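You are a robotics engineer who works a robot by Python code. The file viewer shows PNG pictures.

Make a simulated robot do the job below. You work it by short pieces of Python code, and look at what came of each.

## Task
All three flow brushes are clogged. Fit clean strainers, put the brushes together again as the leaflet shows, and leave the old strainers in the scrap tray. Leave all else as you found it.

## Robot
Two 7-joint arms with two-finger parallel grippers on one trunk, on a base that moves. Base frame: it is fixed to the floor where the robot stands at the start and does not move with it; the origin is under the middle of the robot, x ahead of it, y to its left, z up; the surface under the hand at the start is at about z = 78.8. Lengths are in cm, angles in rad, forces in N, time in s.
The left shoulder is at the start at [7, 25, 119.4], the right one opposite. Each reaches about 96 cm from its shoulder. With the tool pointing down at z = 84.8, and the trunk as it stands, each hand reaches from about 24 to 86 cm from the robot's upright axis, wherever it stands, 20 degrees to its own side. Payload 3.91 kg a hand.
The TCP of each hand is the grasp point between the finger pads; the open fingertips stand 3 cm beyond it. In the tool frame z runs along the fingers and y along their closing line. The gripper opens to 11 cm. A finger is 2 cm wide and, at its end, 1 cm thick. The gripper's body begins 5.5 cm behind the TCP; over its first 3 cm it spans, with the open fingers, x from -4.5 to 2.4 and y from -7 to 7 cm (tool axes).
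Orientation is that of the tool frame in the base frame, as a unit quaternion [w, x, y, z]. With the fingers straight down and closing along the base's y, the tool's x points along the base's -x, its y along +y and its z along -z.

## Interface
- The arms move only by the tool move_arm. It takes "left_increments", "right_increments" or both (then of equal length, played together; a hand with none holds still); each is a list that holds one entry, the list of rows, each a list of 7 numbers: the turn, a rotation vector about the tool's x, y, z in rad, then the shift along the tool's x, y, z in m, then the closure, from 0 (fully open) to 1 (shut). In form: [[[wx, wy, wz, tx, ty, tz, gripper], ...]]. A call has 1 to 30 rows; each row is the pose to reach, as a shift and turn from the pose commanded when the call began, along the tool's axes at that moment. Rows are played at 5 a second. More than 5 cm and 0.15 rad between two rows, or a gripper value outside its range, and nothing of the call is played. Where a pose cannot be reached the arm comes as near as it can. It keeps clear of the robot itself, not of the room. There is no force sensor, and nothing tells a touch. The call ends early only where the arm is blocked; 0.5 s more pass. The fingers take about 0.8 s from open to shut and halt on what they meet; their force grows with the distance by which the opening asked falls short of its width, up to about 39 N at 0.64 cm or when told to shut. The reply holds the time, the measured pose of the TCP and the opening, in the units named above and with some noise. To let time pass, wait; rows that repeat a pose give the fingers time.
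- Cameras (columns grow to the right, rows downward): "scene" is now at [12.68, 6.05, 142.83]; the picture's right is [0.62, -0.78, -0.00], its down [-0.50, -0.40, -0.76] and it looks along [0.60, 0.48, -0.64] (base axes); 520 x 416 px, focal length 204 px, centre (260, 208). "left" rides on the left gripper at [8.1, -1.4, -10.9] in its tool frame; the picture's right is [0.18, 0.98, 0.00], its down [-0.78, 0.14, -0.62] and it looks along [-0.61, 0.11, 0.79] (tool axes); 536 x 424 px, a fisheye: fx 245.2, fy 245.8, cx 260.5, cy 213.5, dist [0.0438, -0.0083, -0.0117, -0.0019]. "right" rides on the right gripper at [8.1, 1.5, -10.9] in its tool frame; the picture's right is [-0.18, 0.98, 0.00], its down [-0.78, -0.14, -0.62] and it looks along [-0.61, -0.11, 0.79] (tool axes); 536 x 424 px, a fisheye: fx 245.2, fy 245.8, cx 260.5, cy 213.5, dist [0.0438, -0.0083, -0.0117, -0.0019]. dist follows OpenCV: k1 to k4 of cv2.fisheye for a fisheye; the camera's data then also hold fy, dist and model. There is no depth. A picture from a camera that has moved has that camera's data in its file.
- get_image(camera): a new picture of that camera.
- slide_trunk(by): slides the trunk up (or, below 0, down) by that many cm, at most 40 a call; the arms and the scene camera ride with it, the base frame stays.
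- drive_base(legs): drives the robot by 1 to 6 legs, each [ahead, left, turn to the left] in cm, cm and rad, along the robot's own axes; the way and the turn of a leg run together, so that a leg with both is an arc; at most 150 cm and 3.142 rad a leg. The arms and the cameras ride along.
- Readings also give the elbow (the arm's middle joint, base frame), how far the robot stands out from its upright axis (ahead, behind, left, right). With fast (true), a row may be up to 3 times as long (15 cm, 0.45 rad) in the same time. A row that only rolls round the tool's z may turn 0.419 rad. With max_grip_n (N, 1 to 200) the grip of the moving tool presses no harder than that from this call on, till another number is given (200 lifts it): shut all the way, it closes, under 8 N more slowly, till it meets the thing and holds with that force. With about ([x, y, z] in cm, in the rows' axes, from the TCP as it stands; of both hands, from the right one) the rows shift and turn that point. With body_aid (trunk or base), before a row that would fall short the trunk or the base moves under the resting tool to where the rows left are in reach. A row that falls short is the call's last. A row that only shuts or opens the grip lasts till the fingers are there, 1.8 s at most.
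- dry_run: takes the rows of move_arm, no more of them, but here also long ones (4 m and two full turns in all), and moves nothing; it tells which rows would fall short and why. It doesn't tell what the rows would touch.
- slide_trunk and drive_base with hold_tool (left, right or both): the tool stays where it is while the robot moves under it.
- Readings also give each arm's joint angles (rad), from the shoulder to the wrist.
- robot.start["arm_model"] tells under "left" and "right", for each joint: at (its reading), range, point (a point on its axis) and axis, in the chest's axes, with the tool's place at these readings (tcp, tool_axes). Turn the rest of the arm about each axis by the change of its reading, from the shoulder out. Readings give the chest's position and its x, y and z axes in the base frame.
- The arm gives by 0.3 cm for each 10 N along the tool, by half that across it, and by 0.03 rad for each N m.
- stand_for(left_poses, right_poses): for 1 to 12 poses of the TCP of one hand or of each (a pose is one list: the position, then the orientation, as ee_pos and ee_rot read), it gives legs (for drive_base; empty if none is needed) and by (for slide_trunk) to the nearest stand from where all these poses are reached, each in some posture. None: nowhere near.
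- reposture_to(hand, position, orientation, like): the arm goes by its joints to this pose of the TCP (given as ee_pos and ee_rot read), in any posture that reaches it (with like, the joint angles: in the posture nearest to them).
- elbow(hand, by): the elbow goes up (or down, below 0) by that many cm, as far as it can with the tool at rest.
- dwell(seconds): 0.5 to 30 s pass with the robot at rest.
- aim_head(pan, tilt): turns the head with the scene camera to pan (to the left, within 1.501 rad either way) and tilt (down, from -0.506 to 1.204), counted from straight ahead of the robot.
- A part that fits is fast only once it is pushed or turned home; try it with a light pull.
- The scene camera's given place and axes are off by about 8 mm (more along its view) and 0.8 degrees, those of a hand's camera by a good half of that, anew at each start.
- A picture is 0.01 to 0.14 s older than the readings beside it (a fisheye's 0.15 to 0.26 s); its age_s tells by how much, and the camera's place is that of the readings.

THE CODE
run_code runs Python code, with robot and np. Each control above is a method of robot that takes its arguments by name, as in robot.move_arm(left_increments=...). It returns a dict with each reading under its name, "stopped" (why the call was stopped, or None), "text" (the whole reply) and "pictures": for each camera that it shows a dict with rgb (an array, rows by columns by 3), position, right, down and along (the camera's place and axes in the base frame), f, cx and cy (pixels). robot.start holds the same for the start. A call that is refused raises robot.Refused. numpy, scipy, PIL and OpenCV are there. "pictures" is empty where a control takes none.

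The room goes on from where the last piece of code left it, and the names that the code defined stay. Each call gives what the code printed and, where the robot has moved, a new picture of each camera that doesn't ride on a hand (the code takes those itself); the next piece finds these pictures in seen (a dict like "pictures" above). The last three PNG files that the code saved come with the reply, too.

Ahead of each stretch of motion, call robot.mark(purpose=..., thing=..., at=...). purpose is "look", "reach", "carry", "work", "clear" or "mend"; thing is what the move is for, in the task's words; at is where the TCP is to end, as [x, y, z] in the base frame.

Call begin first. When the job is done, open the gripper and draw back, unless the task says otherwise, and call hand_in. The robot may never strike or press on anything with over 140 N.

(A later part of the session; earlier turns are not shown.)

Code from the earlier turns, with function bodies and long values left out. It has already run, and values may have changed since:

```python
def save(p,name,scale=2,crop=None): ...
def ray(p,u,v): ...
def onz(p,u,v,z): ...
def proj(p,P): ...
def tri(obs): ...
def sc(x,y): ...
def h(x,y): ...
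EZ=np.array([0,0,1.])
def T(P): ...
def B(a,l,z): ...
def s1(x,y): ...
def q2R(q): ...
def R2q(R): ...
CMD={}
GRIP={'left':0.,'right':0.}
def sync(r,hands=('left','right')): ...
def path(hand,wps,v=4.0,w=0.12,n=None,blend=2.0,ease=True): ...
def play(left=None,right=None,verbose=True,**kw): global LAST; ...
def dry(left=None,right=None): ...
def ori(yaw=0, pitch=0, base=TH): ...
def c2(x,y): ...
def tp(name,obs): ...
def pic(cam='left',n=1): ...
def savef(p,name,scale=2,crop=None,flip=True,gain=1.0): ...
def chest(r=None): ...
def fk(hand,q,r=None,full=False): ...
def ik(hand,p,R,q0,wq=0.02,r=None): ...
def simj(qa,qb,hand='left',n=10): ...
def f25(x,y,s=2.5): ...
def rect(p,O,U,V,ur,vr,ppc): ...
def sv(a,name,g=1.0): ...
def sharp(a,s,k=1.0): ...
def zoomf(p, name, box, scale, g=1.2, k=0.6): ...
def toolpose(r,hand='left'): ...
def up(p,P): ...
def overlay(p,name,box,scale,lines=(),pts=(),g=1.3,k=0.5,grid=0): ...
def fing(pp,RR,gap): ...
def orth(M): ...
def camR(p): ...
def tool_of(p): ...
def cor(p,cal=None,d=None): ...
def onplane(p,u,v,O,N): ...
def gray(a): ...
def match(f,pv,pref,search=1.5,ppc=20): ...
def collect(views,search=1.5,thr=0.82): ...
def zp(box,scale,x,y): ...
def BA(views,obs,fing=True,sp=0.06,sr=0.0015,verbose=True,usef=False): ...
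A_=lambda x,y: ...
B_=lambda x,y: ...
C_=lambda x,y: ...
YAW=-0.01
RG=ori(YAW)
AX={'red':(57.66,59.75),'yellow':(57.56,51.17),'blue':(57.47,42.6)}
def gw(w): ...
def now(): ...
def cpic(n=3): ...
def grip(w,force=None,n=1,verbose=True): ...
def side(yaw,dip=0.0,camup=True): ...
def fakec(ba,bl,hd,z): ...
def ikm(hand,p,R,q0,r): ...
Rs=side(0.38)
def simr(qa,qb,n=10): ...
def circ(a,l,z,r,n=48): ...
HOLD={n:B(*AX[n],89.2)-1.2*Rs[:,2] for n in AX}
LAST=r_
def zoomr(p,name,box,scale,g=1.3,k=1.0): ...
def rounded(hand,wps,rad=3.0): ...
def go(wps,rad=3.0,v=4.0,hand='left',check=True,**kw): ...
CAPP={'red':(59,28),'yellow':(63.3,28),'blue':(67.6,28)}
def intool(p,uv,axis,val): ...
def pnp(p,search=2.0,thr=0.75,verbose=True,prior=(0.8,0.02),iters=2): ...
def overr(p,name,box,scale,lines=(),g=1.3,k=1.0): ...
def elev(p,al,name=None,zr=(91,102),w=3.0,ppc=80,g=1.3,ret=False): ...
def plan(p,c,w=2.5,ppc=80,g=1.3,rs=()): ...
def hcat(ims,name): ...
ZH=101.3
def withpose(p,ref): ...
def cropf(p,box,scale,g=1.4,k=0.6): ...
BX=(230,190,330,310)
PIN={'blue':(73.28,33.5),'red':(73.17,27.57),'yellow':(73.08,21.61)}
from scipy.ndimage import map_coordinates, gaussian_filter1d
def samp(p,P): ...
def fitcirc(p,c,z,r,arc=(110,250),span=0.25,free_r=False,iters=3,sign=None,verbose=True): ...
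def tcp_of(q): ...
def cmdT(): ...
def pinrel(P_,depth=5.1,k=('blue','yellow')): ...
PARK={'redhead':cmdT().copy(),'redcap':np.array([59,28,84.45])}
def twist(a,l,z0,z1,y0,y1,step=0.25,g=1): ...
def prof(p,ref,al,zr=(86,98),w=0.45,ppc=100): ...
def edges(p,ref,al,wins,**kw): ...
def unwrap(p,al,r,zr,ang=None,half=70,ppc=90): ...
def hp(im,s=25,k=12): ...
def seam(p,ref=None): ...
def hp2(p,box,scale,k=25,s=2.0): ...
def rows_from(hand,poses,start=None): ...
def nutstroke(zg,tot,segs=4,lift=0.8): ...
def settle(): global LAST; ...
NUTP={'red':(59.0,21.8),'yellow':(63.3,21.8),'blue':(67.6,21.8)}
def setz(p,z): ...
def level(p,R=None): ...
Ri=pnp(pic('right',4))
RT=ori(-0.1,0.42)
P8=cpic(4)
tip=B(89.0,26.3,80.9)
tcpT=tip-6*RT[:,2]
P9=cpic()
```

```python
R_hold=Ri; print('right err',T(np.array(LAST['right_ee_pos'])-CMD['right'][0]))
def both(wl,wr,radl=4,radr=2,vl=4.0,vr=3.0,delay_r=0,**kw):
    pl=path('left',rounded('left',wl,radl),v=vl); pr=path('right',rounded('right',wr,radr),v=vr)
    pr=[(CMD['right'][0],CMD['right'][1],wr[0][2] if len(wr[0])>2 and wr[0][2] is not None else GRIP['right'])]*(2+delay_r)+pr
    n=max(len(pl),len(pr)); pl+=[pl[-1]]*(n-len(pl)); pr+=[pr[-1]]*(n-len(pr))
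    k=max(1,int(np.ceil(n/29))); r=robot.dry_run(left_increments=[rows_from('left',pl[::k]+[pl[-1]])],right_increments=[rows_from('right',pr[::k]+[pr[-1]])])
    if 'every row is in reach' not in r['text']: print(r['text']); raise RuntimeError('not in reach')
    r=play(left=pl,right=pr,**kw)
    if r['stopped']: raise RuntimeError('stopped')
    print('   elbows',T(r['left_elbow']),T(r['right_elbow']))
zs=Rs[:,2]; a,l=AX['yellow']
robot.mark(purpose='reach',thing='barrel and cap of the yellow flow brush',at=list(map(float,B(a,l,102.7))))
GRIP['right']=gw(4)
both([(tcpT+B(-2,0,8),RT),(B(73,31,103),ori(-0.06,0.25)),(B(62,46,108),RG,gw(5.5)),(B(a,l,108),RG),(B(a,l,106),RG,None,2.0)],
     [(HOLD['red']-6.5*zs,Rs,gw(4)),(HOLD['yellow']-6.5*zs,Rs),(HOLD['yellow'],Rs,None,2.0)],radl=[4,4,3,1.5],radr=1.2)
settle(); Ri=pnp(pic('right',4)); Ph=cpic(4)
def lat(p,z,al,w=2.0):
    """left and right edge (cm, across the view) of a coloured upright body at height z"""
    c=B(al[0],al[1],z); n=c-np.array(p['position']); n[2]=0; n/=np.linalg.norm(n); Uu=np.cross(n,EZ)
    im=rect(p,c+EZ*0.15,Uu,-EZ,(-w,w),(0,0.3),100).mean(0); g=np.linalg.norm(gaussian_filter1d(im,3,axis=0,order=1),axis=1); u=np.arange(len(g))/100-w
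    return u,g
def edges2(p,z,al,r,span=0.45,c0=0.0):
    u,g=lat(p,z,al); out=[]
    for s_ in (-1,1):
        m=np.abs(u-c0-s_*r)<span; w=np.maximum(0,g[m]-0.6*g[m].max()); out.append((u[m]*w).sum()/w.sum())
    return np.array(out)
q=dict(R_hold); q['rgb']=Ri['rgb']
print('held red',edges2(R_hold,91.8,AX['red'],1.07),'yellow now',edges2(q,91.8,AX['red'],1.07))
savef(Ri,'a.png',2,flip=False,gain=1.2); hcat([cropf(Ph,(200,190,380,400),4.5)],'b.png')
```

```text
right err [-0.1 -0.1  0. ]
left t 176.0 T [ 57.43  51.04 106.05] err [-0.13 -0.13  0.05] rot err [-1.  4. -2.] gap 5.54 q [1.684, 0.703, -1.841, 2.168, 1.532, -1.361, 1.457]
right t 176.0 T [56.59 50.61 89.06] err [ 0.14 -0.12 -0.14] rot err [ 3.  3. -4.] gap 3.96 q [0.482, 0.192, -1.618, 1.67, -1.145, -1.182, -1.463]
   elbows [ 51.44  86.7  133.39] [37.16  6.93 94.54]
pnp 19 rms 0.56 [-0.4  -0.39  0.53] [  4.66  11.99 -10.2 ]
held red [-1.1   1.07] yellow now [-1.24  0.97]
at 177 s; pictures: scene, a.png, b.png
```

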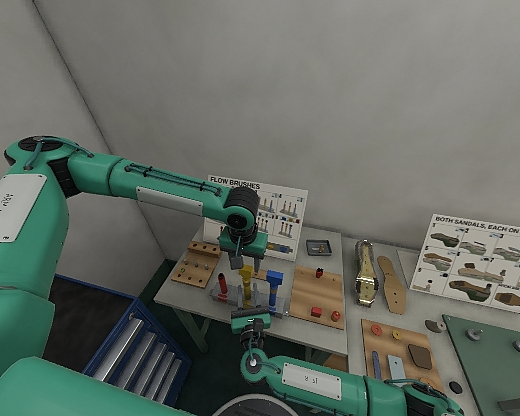

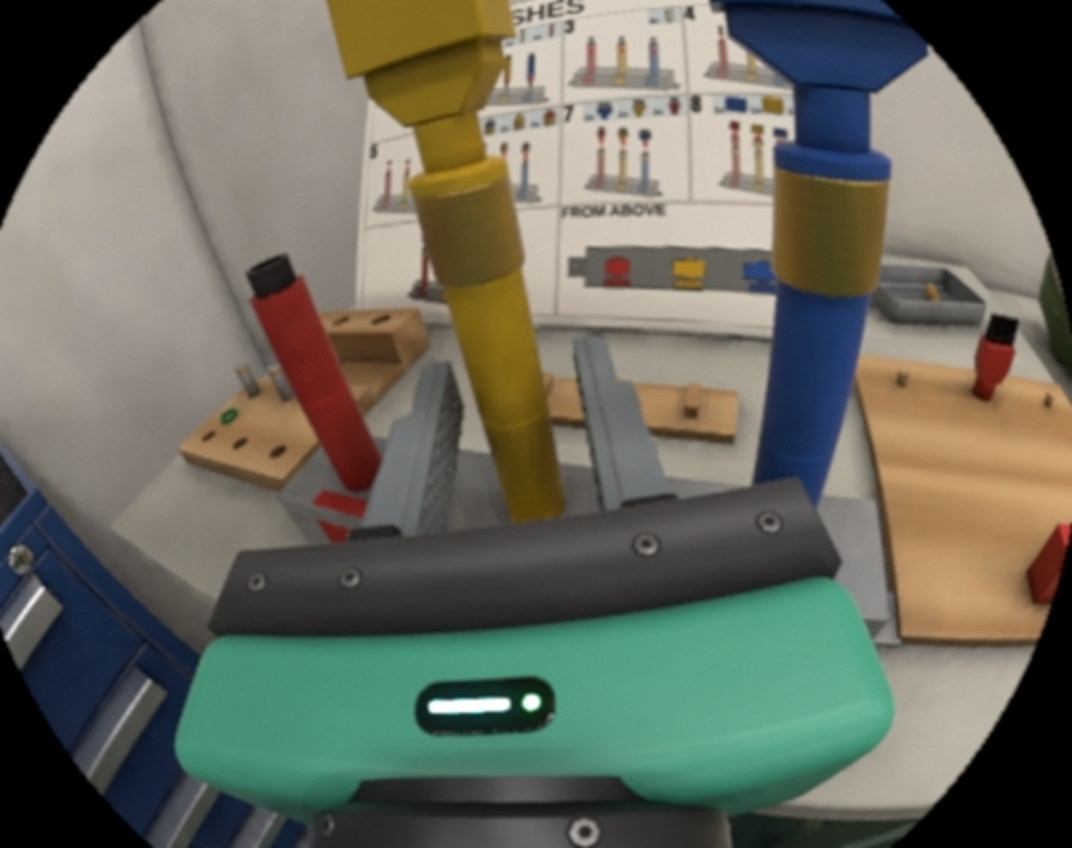

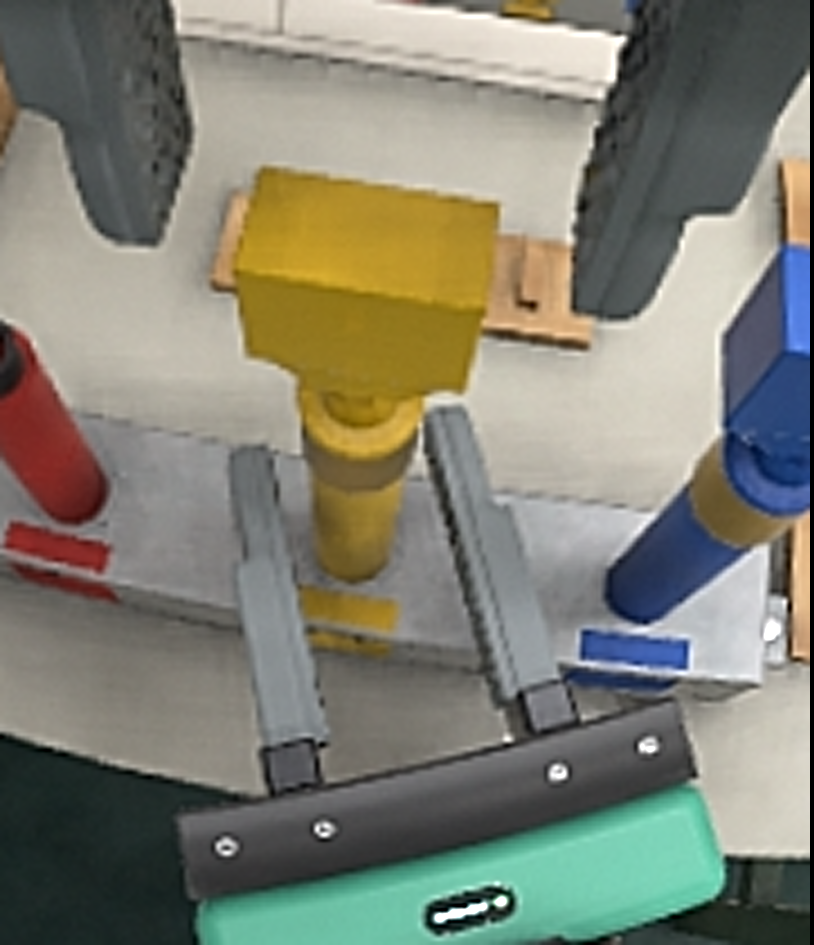

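```python
def yr(): return CMD['right'][1][:,1]
print('right tool y',T(yr()))
def close_right(dleft):
    p=CMD['right'][0]+dleft*np.cross(EZ,zs)
    play(right=[(p,Rs,gw(3.0))]+[(p,Rs,1.0)]*3,max_grip_n=200)
Pl=level(Ph); cs4=np.array([T(onz(Pl,*zp((200,190),4.5,*q),102.25)) for q in [(260,168),(499,203),(488,307),(236,274)]]); print(cs4.mean(0),np.linalg.norm(cs4[0]-cs4[1]),np.linalg.norm(cs4[2]-cs4[3]),cs4[0]-cs4[1],cs4[3]-cs4[2])
close_right(0.12)
a,l=cs4.mean(0)[:2]
go([(B(a,l,102.7),RG,gw(5.2))],v=2.0); grip(0,25); settle(); Pa=cpic(); R_hold_y=pnp(pic('right',4))
robot.mark(purpose='work',thing='cap of the yellow flow brush (pull off)',at=list(map(float,B(a,l,104.4))))
play(left=path('left',[(B(a,l,104.4),RG)],v=0.45,ease=False)); print('right',T(LAST['right_ee_pos']),LAST['right_finger_gap'])
Ri=pic('right',3); q=dict(R_hold_y); q['rgb']=Ri['rgb']
hcat([elev(R_hold_y,AX['yellow']),elev(q,AX['yellow']),cropf(Pa,BX,6)],'a.png')
```

```text
right tool y [ 0.37 -0.93  0.  ]
[ 57.7   51.21 102.25] 3.6927748587624034 3.655362904983658 [0.02 3.69 0.  ] [-0.08  3.65  0.  ]
right t 177.6 T [56.47 50.74 89.13] err [ 0.06 -0.09 -0.07] rot err [ 3. -1. -6.] gap 2.02 q [0.482, 0.188, -1.618, 1.672, -1.141, -1.183, -1.47]
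left t 179.1 T [ 57.74  51.11 102.58] err [ 0.04 -0.1  -0.12] rot err [-1.  4. -4.] gap 5.27 q [1.625, 0.695, -1.871, 2.143, 1.461, -1.326, 1.457]
   elbow [ 52.    86.46 130.94]
left t 180.2 T [ 57.8  51.2 102.7] err [ 0.1  -0.01  0.  ] rot err [ 1.  4. -4.] gap 3.68 q [1.625, 0.696, -1.869, 2.145, 1.459, -1.326, 1.459]
pnp 19 rms 0.39 [-0.22 -0.48  0.54] [ 4.37 13.32 -8.39]
left t 181.8 T [ 57.81  51.13 104.33] err [ 0.11 -0.08 -0.07] rot err [ 1.  4. -4.] gap 3.68 q [1.648, 0.7, -1.847, 2.154, 1.494, -1.347, 1.456]
right [56.45 50.63 89.09] 2.02
at 182 s; pictures: scene, a.png
```

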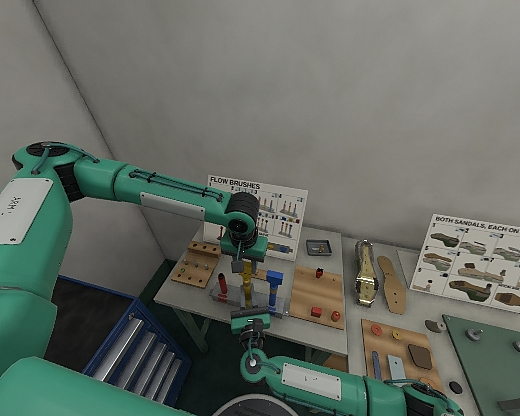

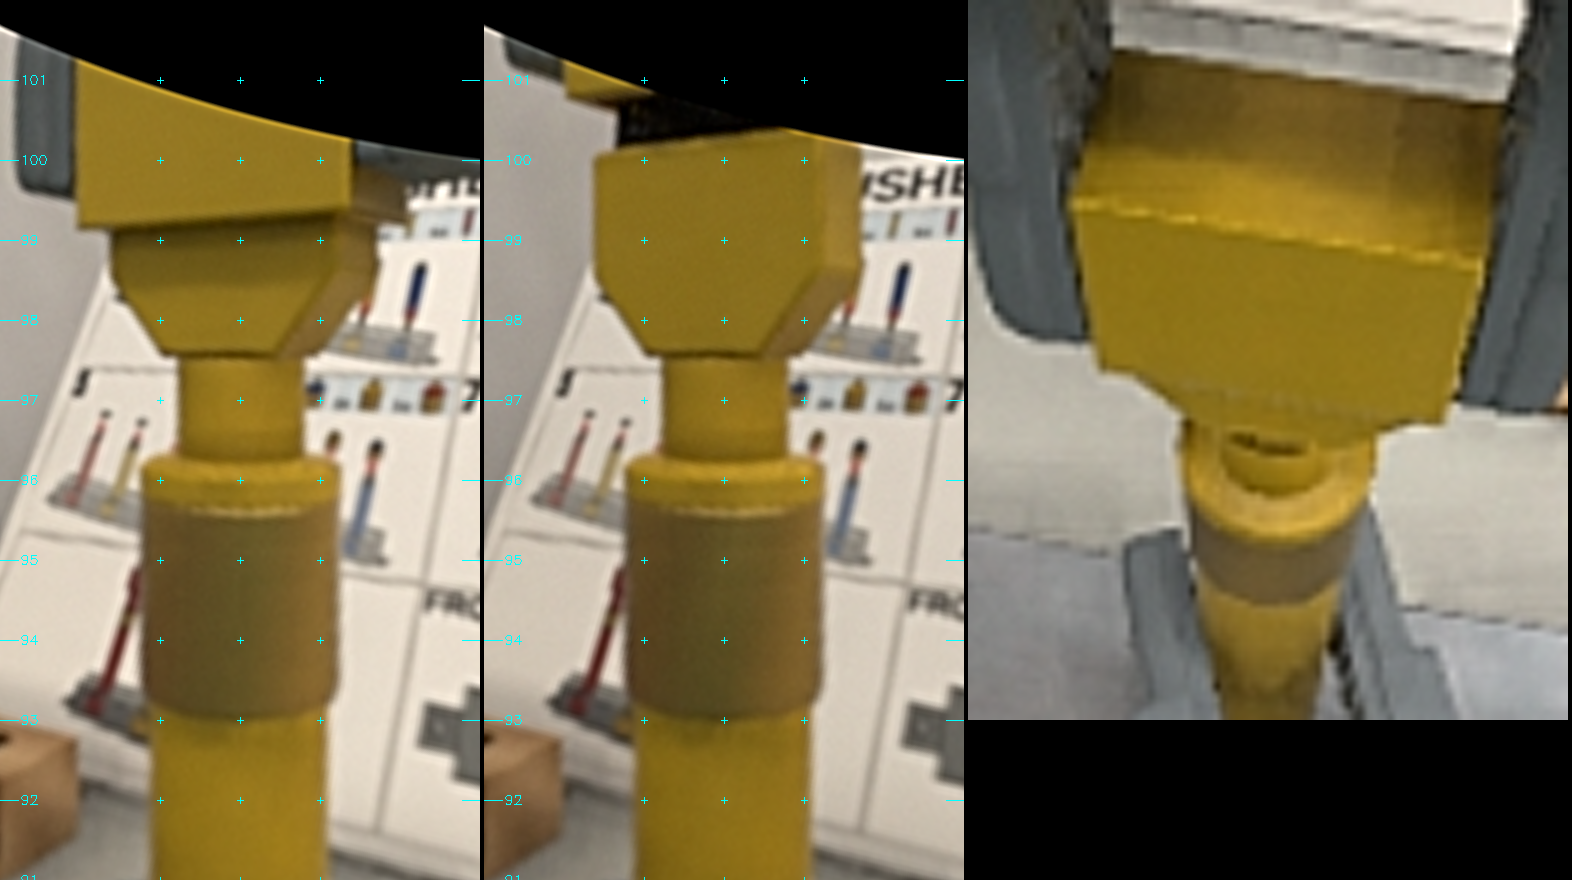

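```python
def park_cap(name,wopen):
    pa,pl_=CAPP[name]; c=cmdT()
    robot.mark(purpose='carry',thing='cap of the %s flow brush'%name,at=list(map(float,B(pa,pl_,84.45))))
    go([(B(c[0],c[1],108.3),RG,None,2.0),(B(pa-0.5,33,106.5),RG),(B(pa,pl_,97),RG),(B(pa,pl_,86),RG),(B(pa,pl_,84.4),RG,None,1.0)],rad=[2,4,4,0])
    grip(wopen); PARK[name+'cap']=cmdT().copy(); settle(); return cpic()
def to_head(name,a,l,wopen):
    c=cmdT()
    robot.mark(purpose='reach',thing='head of the %s flow brush'%name,at=list(map(float,B(a,l,ZH))))
    go([(B(c[0],c[1],90),RG,None,2.5),(B(c[0],c[1]+0.5,100),RG),(B(c[0]-1,35,107),RG),(B(a,l,107.5),RG,gw(wopen)),(B(a,l,ZH),RG,None,2.0)],rad=[0,4,4,1.5])
    settle(); return cpic()
Pb=park_cap('yellow',5.3)
Pa=to_head('yellow',a-0.05,l,4.8); Ri=pic('right',3); q=dict(R_hold_y); q['rgb']=Ri['rgb']
hcat([cropf(Pb,(200,170,380,330),4),cropf(Pa,(220,180,350,320),4.5)],'a.png')
```

```text
left t 185.9 T [63.16 27.93 84.48] err [-0.14 -0.07  0.08] rot err [ 2.  2. -4.] gap 3.68 q [1.312, 0.023, -1.96, 1.405, 1.36, -1.148, 1.482]
   elbow [ 57.89  61.16 119.  ]
left t 186.5 T [63.2  27.95 84.5 ] err [-0.1  -0.05  0.1 ] rot err [ 1.  4. -4.] gap 5.26 q [1.312, 0.023, -1.958, 1.405, 1.361, -1.148, 1.48]
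left t 191.0 T [ 57.61  51.35 101.64] err [-0.04  0.14  0.34] rot err [-0.  2. -2.] gap 4.79 q [1.607, 0.696, -1.885, 2.145, 1.435, -1.314, 1.463]
   elbow [ 51.59  86.2  130.55]
at 192 s; pictures: scene, a.png
```

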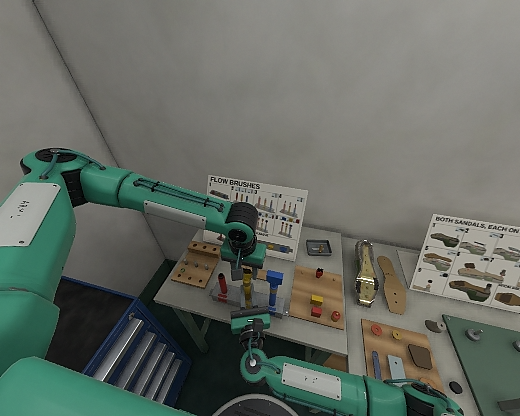

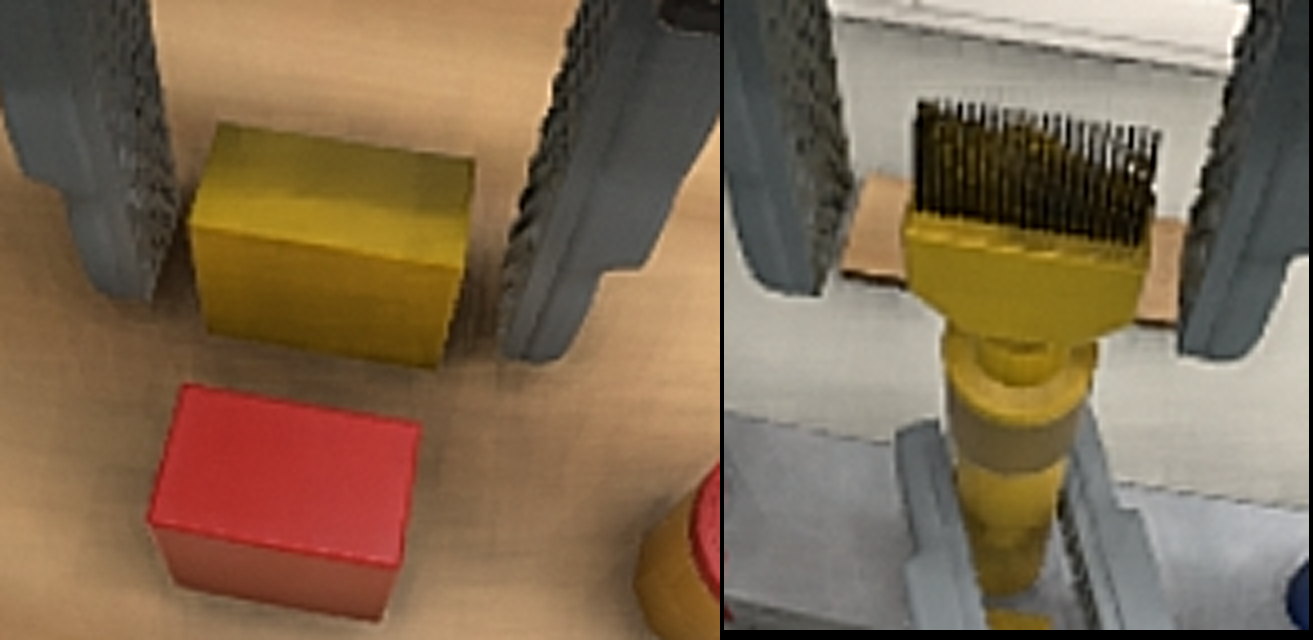

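```python
c=cmdT()+[0,-0.15,-0.15]
play(left=[(B(*c),RG,gw(4.0))]+[(B(*c),RG,1)]*4,max_grip_n=30)
settle(); Ri=pic('right',3); q=dict(R_hold_y); q['rgb']=Ri['rgb']; Pa=cpic()
robot.mark(purpose='work',thing='head of the yellow flow brush (pull off)',at=list(map(float,B(c[0],c[1],c[2]+1.8))))
play(left=path('left',[(B(c[0],c[1],c[2]+1.8),RG)],v=0.45,ease=False)); print('right',T(LAST['right_ee_pos']))
settle(); Rj=pic('right',3); q2=dict(R_hold_y); q2['rgb']=Rj['rgb']
hcat([elev(q,AX['yellow']),elev(q2,AX['yellow']),cropf(Pa,BX,6)],'a.png')
assert LAST['left_ee_pos'][2]>c[2]+1.5
pa,pl_=PIN['yellow']
robot.mark(purpose='carry',thing='head of the yellow flow brush',at=list(map(float,B(pa,pl_,85.95))))
go([(B(c[0],c[1],104.5),RG,None,2.5),(B(65,49,104.5),RG),(B(72,27,101),RG),(B(pa,pl_,94),RG),(B(pa,pl_,89),RG,None,3.0),(B(pa,pl_,87.9),RG,None,0.8)],rad=[1,4,4,3,0])
settle(); P5=cpic(4); savef(P5,'b.png',2.5,gain=1.2)
```

```text
left t 193.0 T [ 57.63  51.2  101.26] err [-0.02  0.14  0.11] rot err [-1.  4. -2.] gap 3.07 q [1.602, 0.691, -1.883, 2.142, 1.431, -1.311, 1.464]
left t 194.8 T [ 57.68  51.07 103.15] err [0.03 0.01 0.2 ] rot err [ 1.  6. -2.] gap 3.07 q [1.627, 0.693, -1.859, 2.147, 1.47, -1.335, 1.461]
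right [56.45 50.63 89.08]
left t 199.2 T [73.17 21.47 87.74] err [ 0.09 -0.14 -0.16] rot err [-2. -0.  0.] gap 3.07 q [1.314, -0.199, -1.866, 0.902, 1.511, -1.225, 1.15]
   elbow [ 56.72  52.58 119.63]
at 200 s; pictures: scene, a.png, b.png
```

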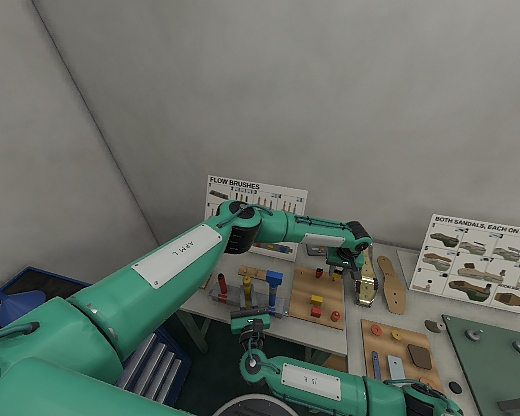

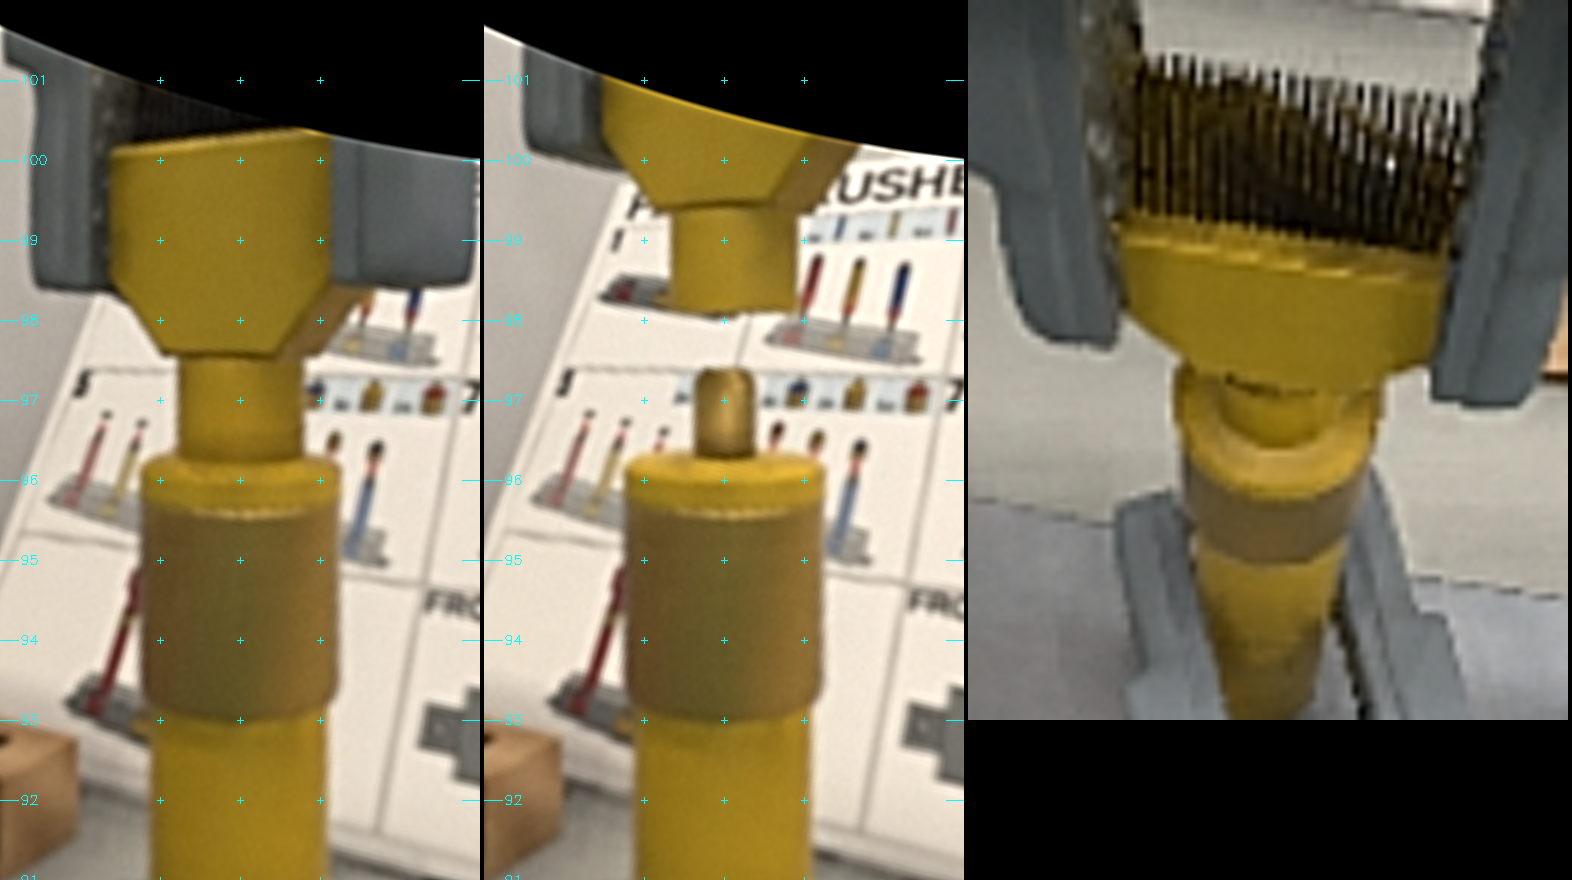

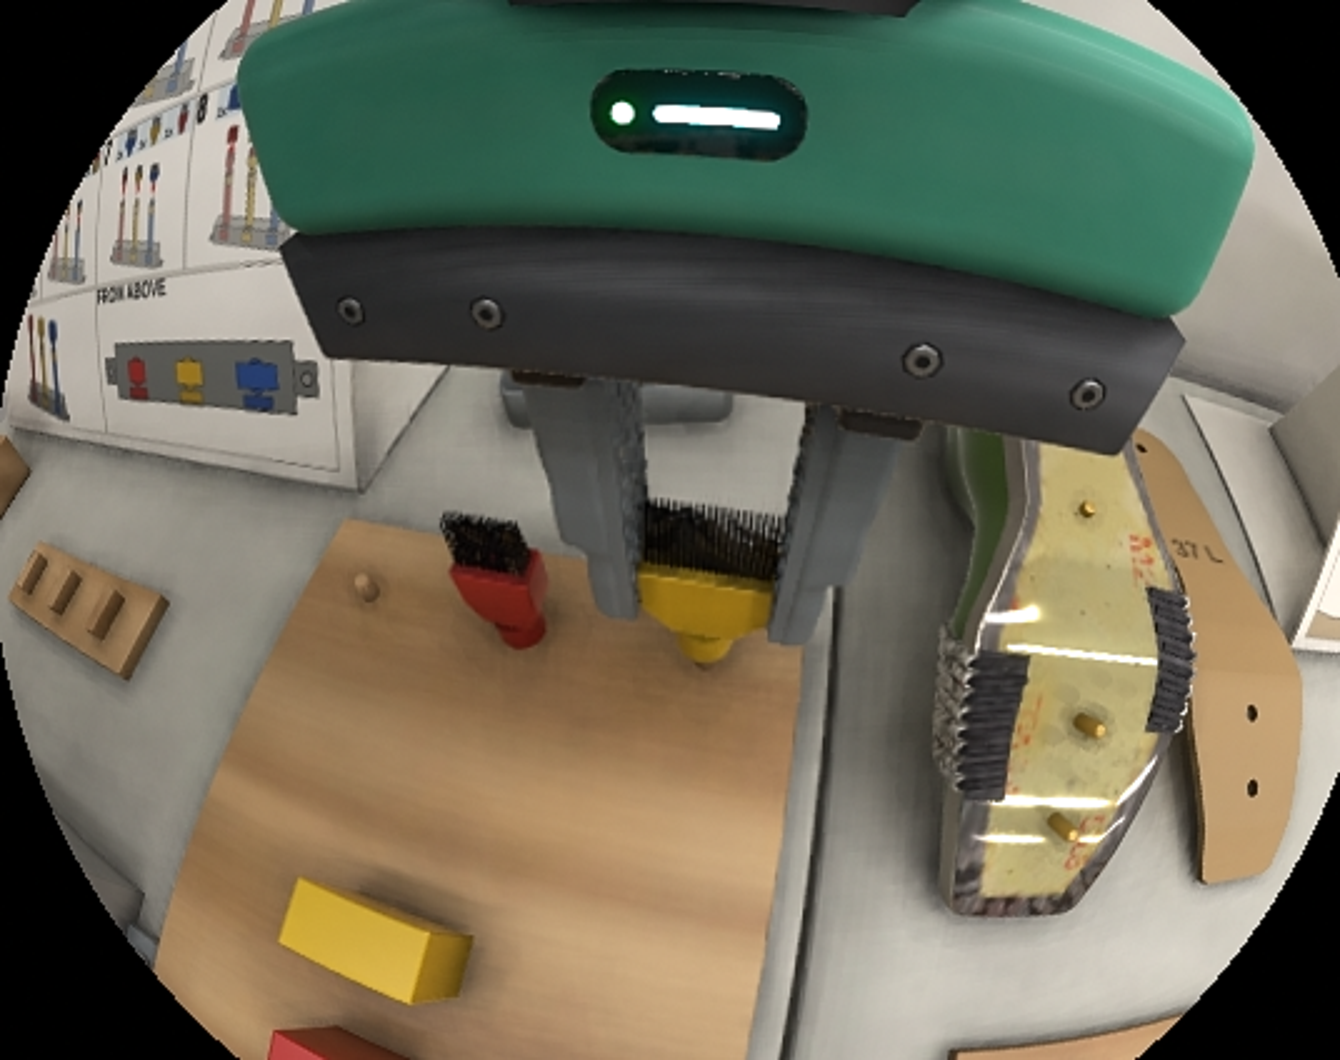

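```python
Pq_=level(P5); t5=tcp_of(Pq_); zb=t5[2]-(87.76-80.65)
cn,_=fitcirc(Pq_,t5,t5[2]-5.12,0.775,arc=[(100,150),(210,260)],sign=(-1,-1,1))
cb=fitcirc(Pq_,T(onz(Pq_,*f25(369,591),zb)),zb,0.3,arc=(110,250),span=0.2,sign=(1,1,1))[0]
cr=fitcirc(Pq_,T(onz(Pq_,*f25(523,628),zb)),zb,0.775,arc=(150,290),span=0.3,sign=(0,1,1))[0]
cy=fitcirc(Pq_,T(onz(Pq_,*f25(703,659),zb)),zb,0.3,arc=(135,225),span=0.15,sign=(1,1,1))[0]
print('spacing',np.linalg.norm(cb-cy),'pin-neck',cy-cn,'from far pin',cb+[-0.14,-12]-cn)
hcat([plan(Pq_,(*cn,t5[2]-5.12),w=1.5,ppc=120,rs=[0.775])]+[plan(Pq_,(*c_,zb),w=1.2,ppc=120,rs=[r_]) for c_,r_ in ((cb,0.3),(cr,0.775),(cy,0.3))],'a.png')
```

```text
circle [73.03 21.62] z 82.78 r 0.775 rms 0.007
circle [73.35 33.69] z 80.79 r 0.300 rms 0.007
circle [73.3  27.63] z 80.79 r 0.775 rms 0.009
circle [73.19 21.55] z 80.79 r 0.300 rms 0.007
spacing 12.140358281343817 pin-neck [ 0.16 -0.06] from far pin [0.18 0.08]
at 200 s; pictures: a.png
```

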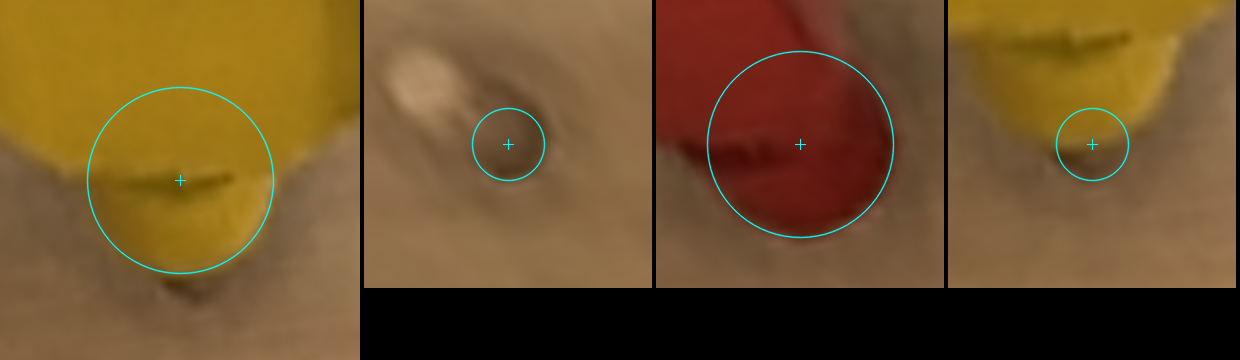

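```python
c=cmdT()+[0.09,-0.02,0]
go([(B(c[0],c[1],87.3),RG),(B(c[0],c[1],86.05),RG)],v=0.5,rad=0)
settle(); print(T(LAST['left_ee_pos'])); P5=cpic(4); Pq_=level(P5); t5=tcp_of(Pq_); print('cam',tcp_of(P5))
hcat([cropf(P5,(130,190,350,310),6)],'a.png')
```

```text
left t 201.3 T [73.37 21.47 86.01] err [ 0.2  -0.12 -0.04] rot err [ 0. -2.  0.] gap 3.07 q [1.283, -0.211, -1.871, 0.859, 1.497, -1.208, 1.127]
   elbow [ 56.16  52.15 118.41]
[73.38 21.48 86.01]
cam [73.19 21.38 86.  ]
at 202 s; pictures: scene, a.png
```

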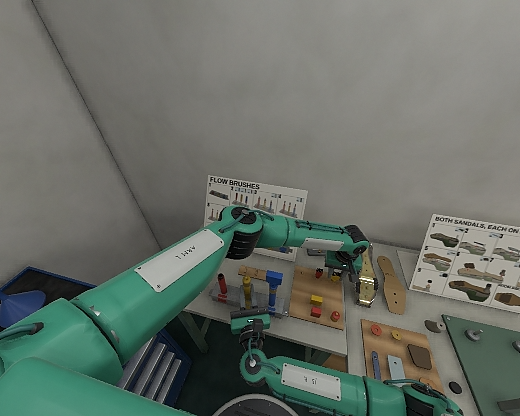

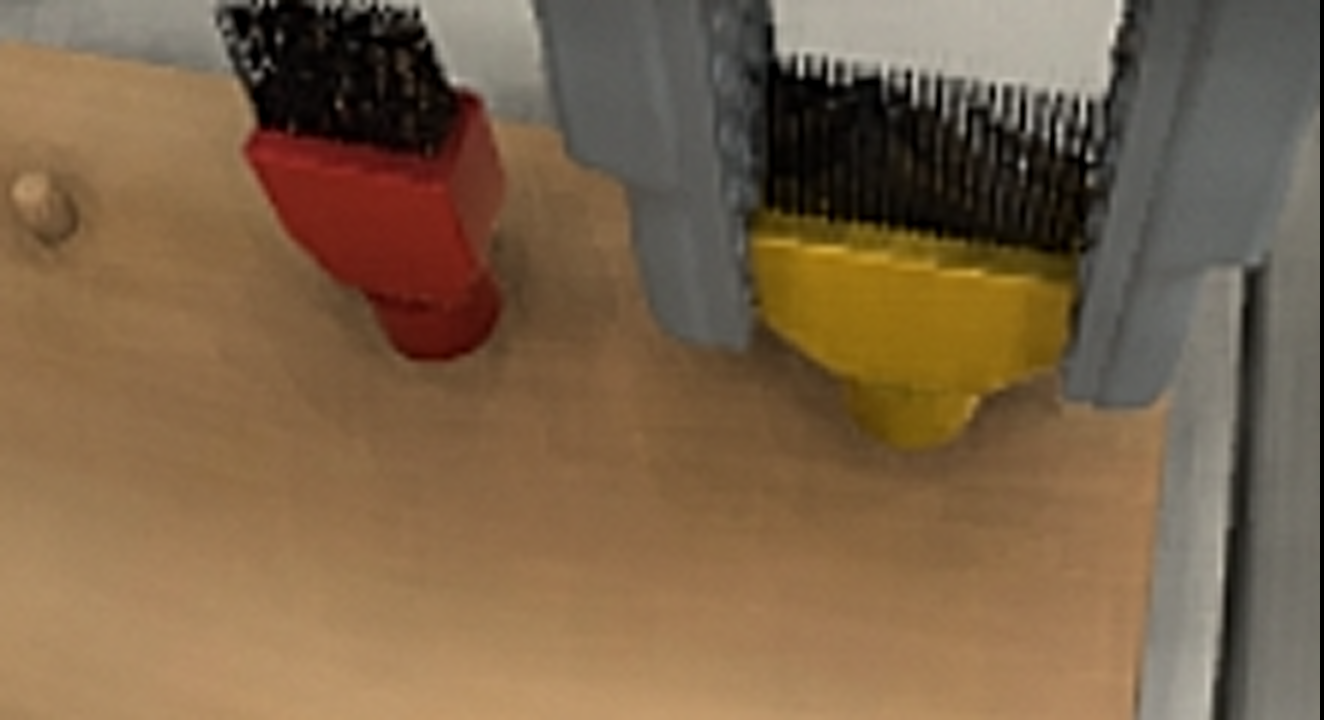

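```python
c=cmdT(); c[2]=85.95
play(left=[(B(*c),RG,1),(B(*c),RG,gw(4.6)),(B(*c),RG,gw(4.6))]); PARK['yellowhead']=c.copy()
a,l=57.62,51.15; ZN=97.4
robot.mark(purpose='reach',thing='nut of the yellow flow brush',at=list(map(float,B(a,l,ZN))))
go([(B(c[0],c[1],93),RG,None,2.5),(B(71,28,103),ori(YAW-0.6)),(B(65,47,106),ori(YAW-1.5)),(B(a,l,106),ori(YAW-2.0),gw(3.8)),(B(a,l,100.8),ori(YAW-2.3),None,2.5)],rad=[1,3,3,1.5])
settle(); P6=cpic(4); Pq_=level(P6); t5=tcp_of(Pq_); print(T(LAST['left_ee_pos']))
Pq_=setz(Pq_,LAST['left_ee_pos'][2]*0.5+t5[2]*0.5)
far=np.degrees(-2.3)
cn,rn=fitcirc(Pq_,(a,l),96.1,1.25,arc=[(far-100,far+100)],free_r=True,span=0.4); print('nut - tcp',cn-t5[:2])
hcat([cropf(P6,(230,200,330,320),6),plan(Pq_,(*cn,96.1),w=2,rs=[rn])],'a.png')
```

```text
left t 202.7 T [73.24 21.5  85.98] err [ 0.07 -0.09  0.03] rot err [0. 0. 0.] gap 4.59 q [1.281, -0.211, -1.871, 0.862, 1.497, -1.208, 1.129]
left t 209.3 T [ 57.76  51.01 100.95] err [ 0.14 -0.14  0.15] rot err [ 2. -3. -1.] gap 3.83 q [1.576, 0.686, -1.876, 2.129, 1.41, -1.316, -0.838]
   elbow [ 52.02  86.15 129.83]
[ 57.75  51.   100.95]
circle [57.57 51.29] z 96.10 r 1.265 rms 0.013
nut - tcp [-0.05  0.14]
at 210 s; pictures: scene, a.png
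```

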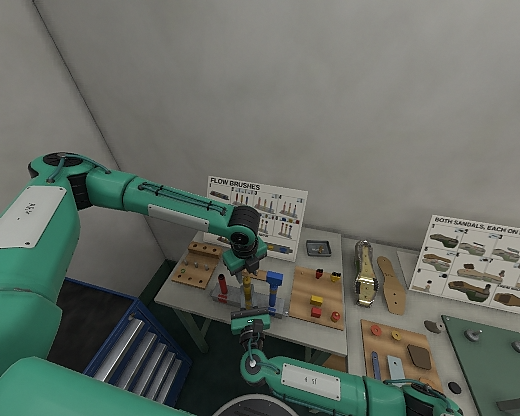

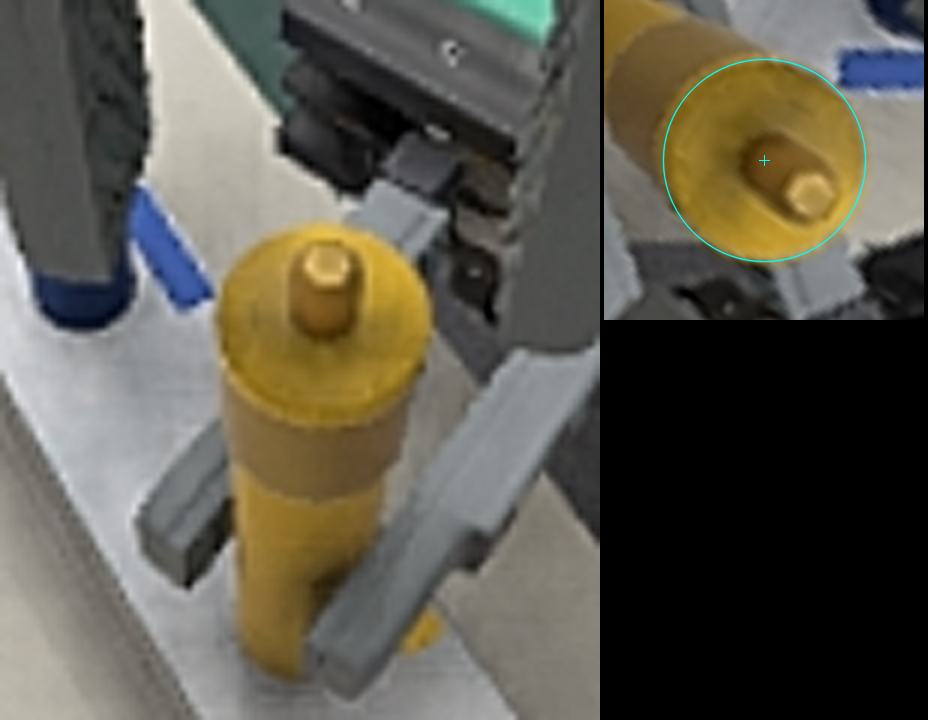

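```python
a,l=57.58,51.26; Y1=1.42; Y0=Y1-5.7
def gapview(ref,name):
    q=dict(ref); q['rgb']=pic('right',3)['rgb']; return elev(q,AX[name],zr=(92,98),ppc=90,w=2.4)
go([(B(a,l,ZN-0.1),ori(YAW-2.3),gw(3.6))],v=2.0); grip(0,200)
robot.mark(purpose='work',thing='nut of the yellow flow brush (unscrew)',at=list(map(float,B(a,l,ZN+0.3))))
z=ZN-0.1
play(left=twist(a,l,z,z,-2.3,-2.0,0.15)+twist(a,l,z,z,-2.0,Y1,0.38)); tot=Y1+2.3
def rewind(z0,z1,y_from,y_to,w=3.6):
    R=ori(YAW+y_from)
    play(left=[(B(a,l,z0),R,gw(w)),(B(a,l,z1),R,gw(w))]+twist(a,l,z1,z1,y_from,y_to,0.41,gw(w)),verbose=False); grip(0,200,verbose=False)
ims=[]
for k in range(2):
    rewind(z,z+0.1,Y1,Y0); z+=0.1
    play(left=twist(a,l,z,z,Y0,Y1,0.38)); tot+=5.7; print('total',tot,'right',T(LAST['right_ee_pos'])); ims.append(gapview(R_hold_y,'yellow'))
hcat(ims,'a.png')
```

```text
left t 211.0 T [57.52 51.07 97.47] err [-0.06 -0.19  0.17] rot err [ 6. -6.  2.] gap 3.63 q [1.529, 0.672, -1.923, 2.1, 1.347, -1.265, -0.833]
   elbow [ 52.29  85.86 128.01]
left t 211.6 T [57.52 51.05 97.47] err [-0.06 -0.21  0.17] rot err [ 2.  1. -1.] gap 2.4 q [1.531, 0.67, -1.925, 2.103, 1.339, -1.265, -0.826]
left t 214.4 T [57.49 51.19 97.37] err [-0.09 -0.07  0.07] rot err [ 4.  5. -3.] gap 2.4 q [1.278, 0.721, -1.628, 2.112, 1.244, -1.468, 2.836]
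left t 222.4 T [57.58 51.2  97.53] err [ 0.   -0.06  0.13] rot err [ 4.  2. -8.] gap 2.36 q [1.279, 0.719, -1.627, 2.11, 1.25, -1.471, 2.84]
total 9.42 right [56.32 50.7  89.08]
left t 230.3 T [57.72 51.29 97.7 ] err [0.14 0.03 0.2 ] rot err [ 4.  5. -5.] gap 2.32 q [1.286, 0.723, -1.63, 2.112, 1.255, -1.466, 2.836]
total 15.120000000000001 right [56.33 50.71 89.08]
at 230 s; pictures: scene, a.png
```

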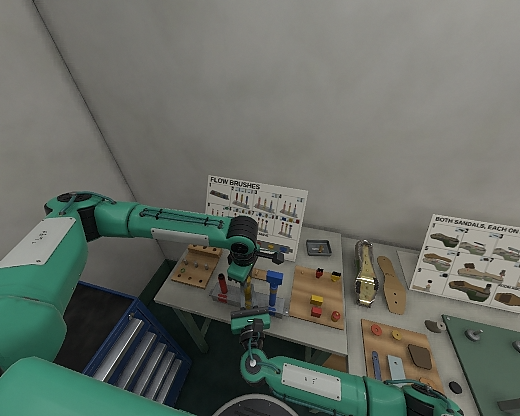

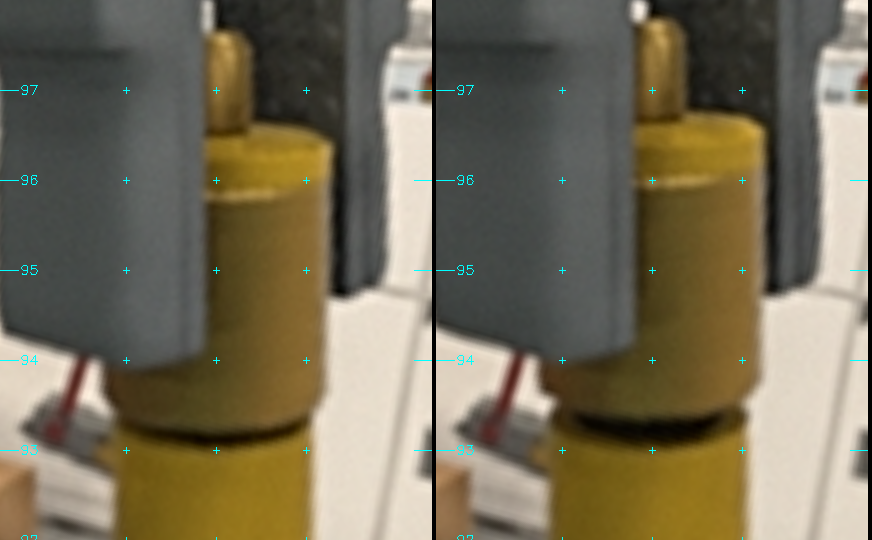

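```python
def last_stroke(z,tot,zr0):
    rewind(z,z+0.1,Y1,Y0); z+=0.1
    play(left=[(B(a,l,z+0.8),ori(YAW+Y0),1)],verbose=False)
    y=Y0; free=False
    for dy in (18.6-tot,0.7,0.7,0.7,0.7):
        y1=min(y+dy,Y1)
        if y1-y<0.05: break
        play(left=twist(a,l,z+0.8,z+0.8,y,y1,0.38)); tot+=y1-y; y=y1
        print('   total %.2f yaw %.2f'%(tot,y),'right',T(LAST['right_ee_pos']))
        if LAST['left_ee_pos'][2]>z+0.8-0.15 and LAST['right_ee_pos'][2]<zr0+0.13: free=True; break
    return z,tot,y,free
z,tot,yw,free=last_stroke(z,tot,89.08); print(free,T(LAST['left_elbow']))
settle(); hcat([gapview(R_hold_y,'yellow')],'a.png')
```

```text
left t 237.6 T [57.66 51.29 98.16] err [ 0.08  0.03 -0.24] rot err [-2.  0. -6.] gap 2.34 q [1.48, 0.696, -1.838, 2.114, 1.335, -1.332, 0.658]
   total 18.60 yaw -0.80 right [56.38 50.69 89.5 ]
left t 238.5 T [57.59 51.15 98.39] err [ 0.01 -0.11 -0.01] rot err [ 2. -4.  1.] gap 2.34 q [1.447, 0.707, -1.789, 2.124, 1.323, -1.368, 1.353]
   total 19.30 yaw -0.10 right [56.4  50.65 89.16]
True [ 51.31  86.8  125.52]
at 239 s; pictures: scene, a.png
```

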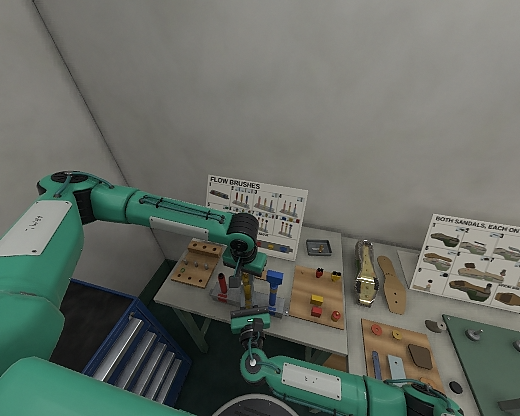

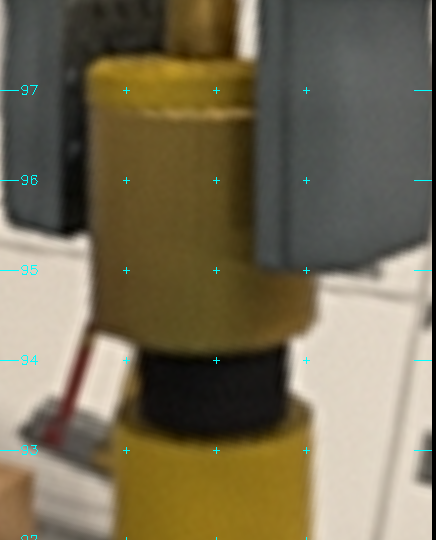

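```python
def park_nut(name):
    pa,pl_=NUTP[name]
    robot.mark(purpose='carry',thing='nut of the %s flow brush'%name,at=list(map(float,B(pa,pl_,84.5))))
    go([(B(a,l,100.3),RG,None,1.0),(B(a,l,103.3),RG,None,2.0),(B(65,l-2,103.3),RG),(B(66,33,100),RG),(B(pa+0.3,pl_+0.5,93),RG),(B(pa,pl_,86),RG),(B(pa,pl_,84.45),RG,None,1.0)],rad=[0,1.5,3,4,3,0])
    grip(3.7); PARK[name+'nut']=cmdT().copy(); settle(); Pb=cpic()
    robot.mark(purpose='reach',thing='seal ring of the %s flow brush'%name,at=list(map(float,B(a,l,97.5))))
    go([(B(pa,pl_,90),RG,None,2.5),(B(pa+0.5,pl_+2,96),RG),(B(66,34,102),RG),(B(65,l-2,103),RG),(B(a,l,103),RG,gw(2.8)),(B(a,l,99.6),RG,None,1.5)],rad=[0,3,4,3,1.5])
    settle(); return Pb
Pb=park_nut('yellow'); Ri=pnp(pic('right',6)); Ph=cpic(4)
hcat([elev(Ri,AX['yellow'],zr=(92,101),ppc=100,w=2.6,g=1.6),cropf(Ph,(240,200,320,320),7.5)],'a.png'); hcat([cropf(Pb,(130,170,380,380),4)],'b.png')
```

```text
left t 242.8 T [63.   21.75 84.7 ] err [-0.3  -0.05  0.25] rot err [-5.  5. -2.] gap 2.34 q [1.218, -0.108, -1.838, 1.232, 1.3, -1.257, 1.433]
   elbow [ 56.26  55.93 115.83]
left t 243.9 T [63.41 21.65 84.47] err [ 0.11 -0.15  0.02] rot err [-5.  5. -2.] gap 3.71 q [1.216, -0.108, -1.838, 1.23, 1.299, -1.253, 1.431]
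left t 248.6 T [57.49 51.2  99.66] err [-0.09 -0.06  0.06] rot err [-7.  3. -2.] gap 2.77 q [1.449, 0.709, -1.758, 2.129, 1.346, -1.4, 1.449]
   elbow [ 51.19  86.98 125.82]
pnp 21 rms 0.35 [-0.32 -0.52  0.52] [ 3.65 13.05 -9.12]
at 249 s; pictures: scene, a.png, b.png
```

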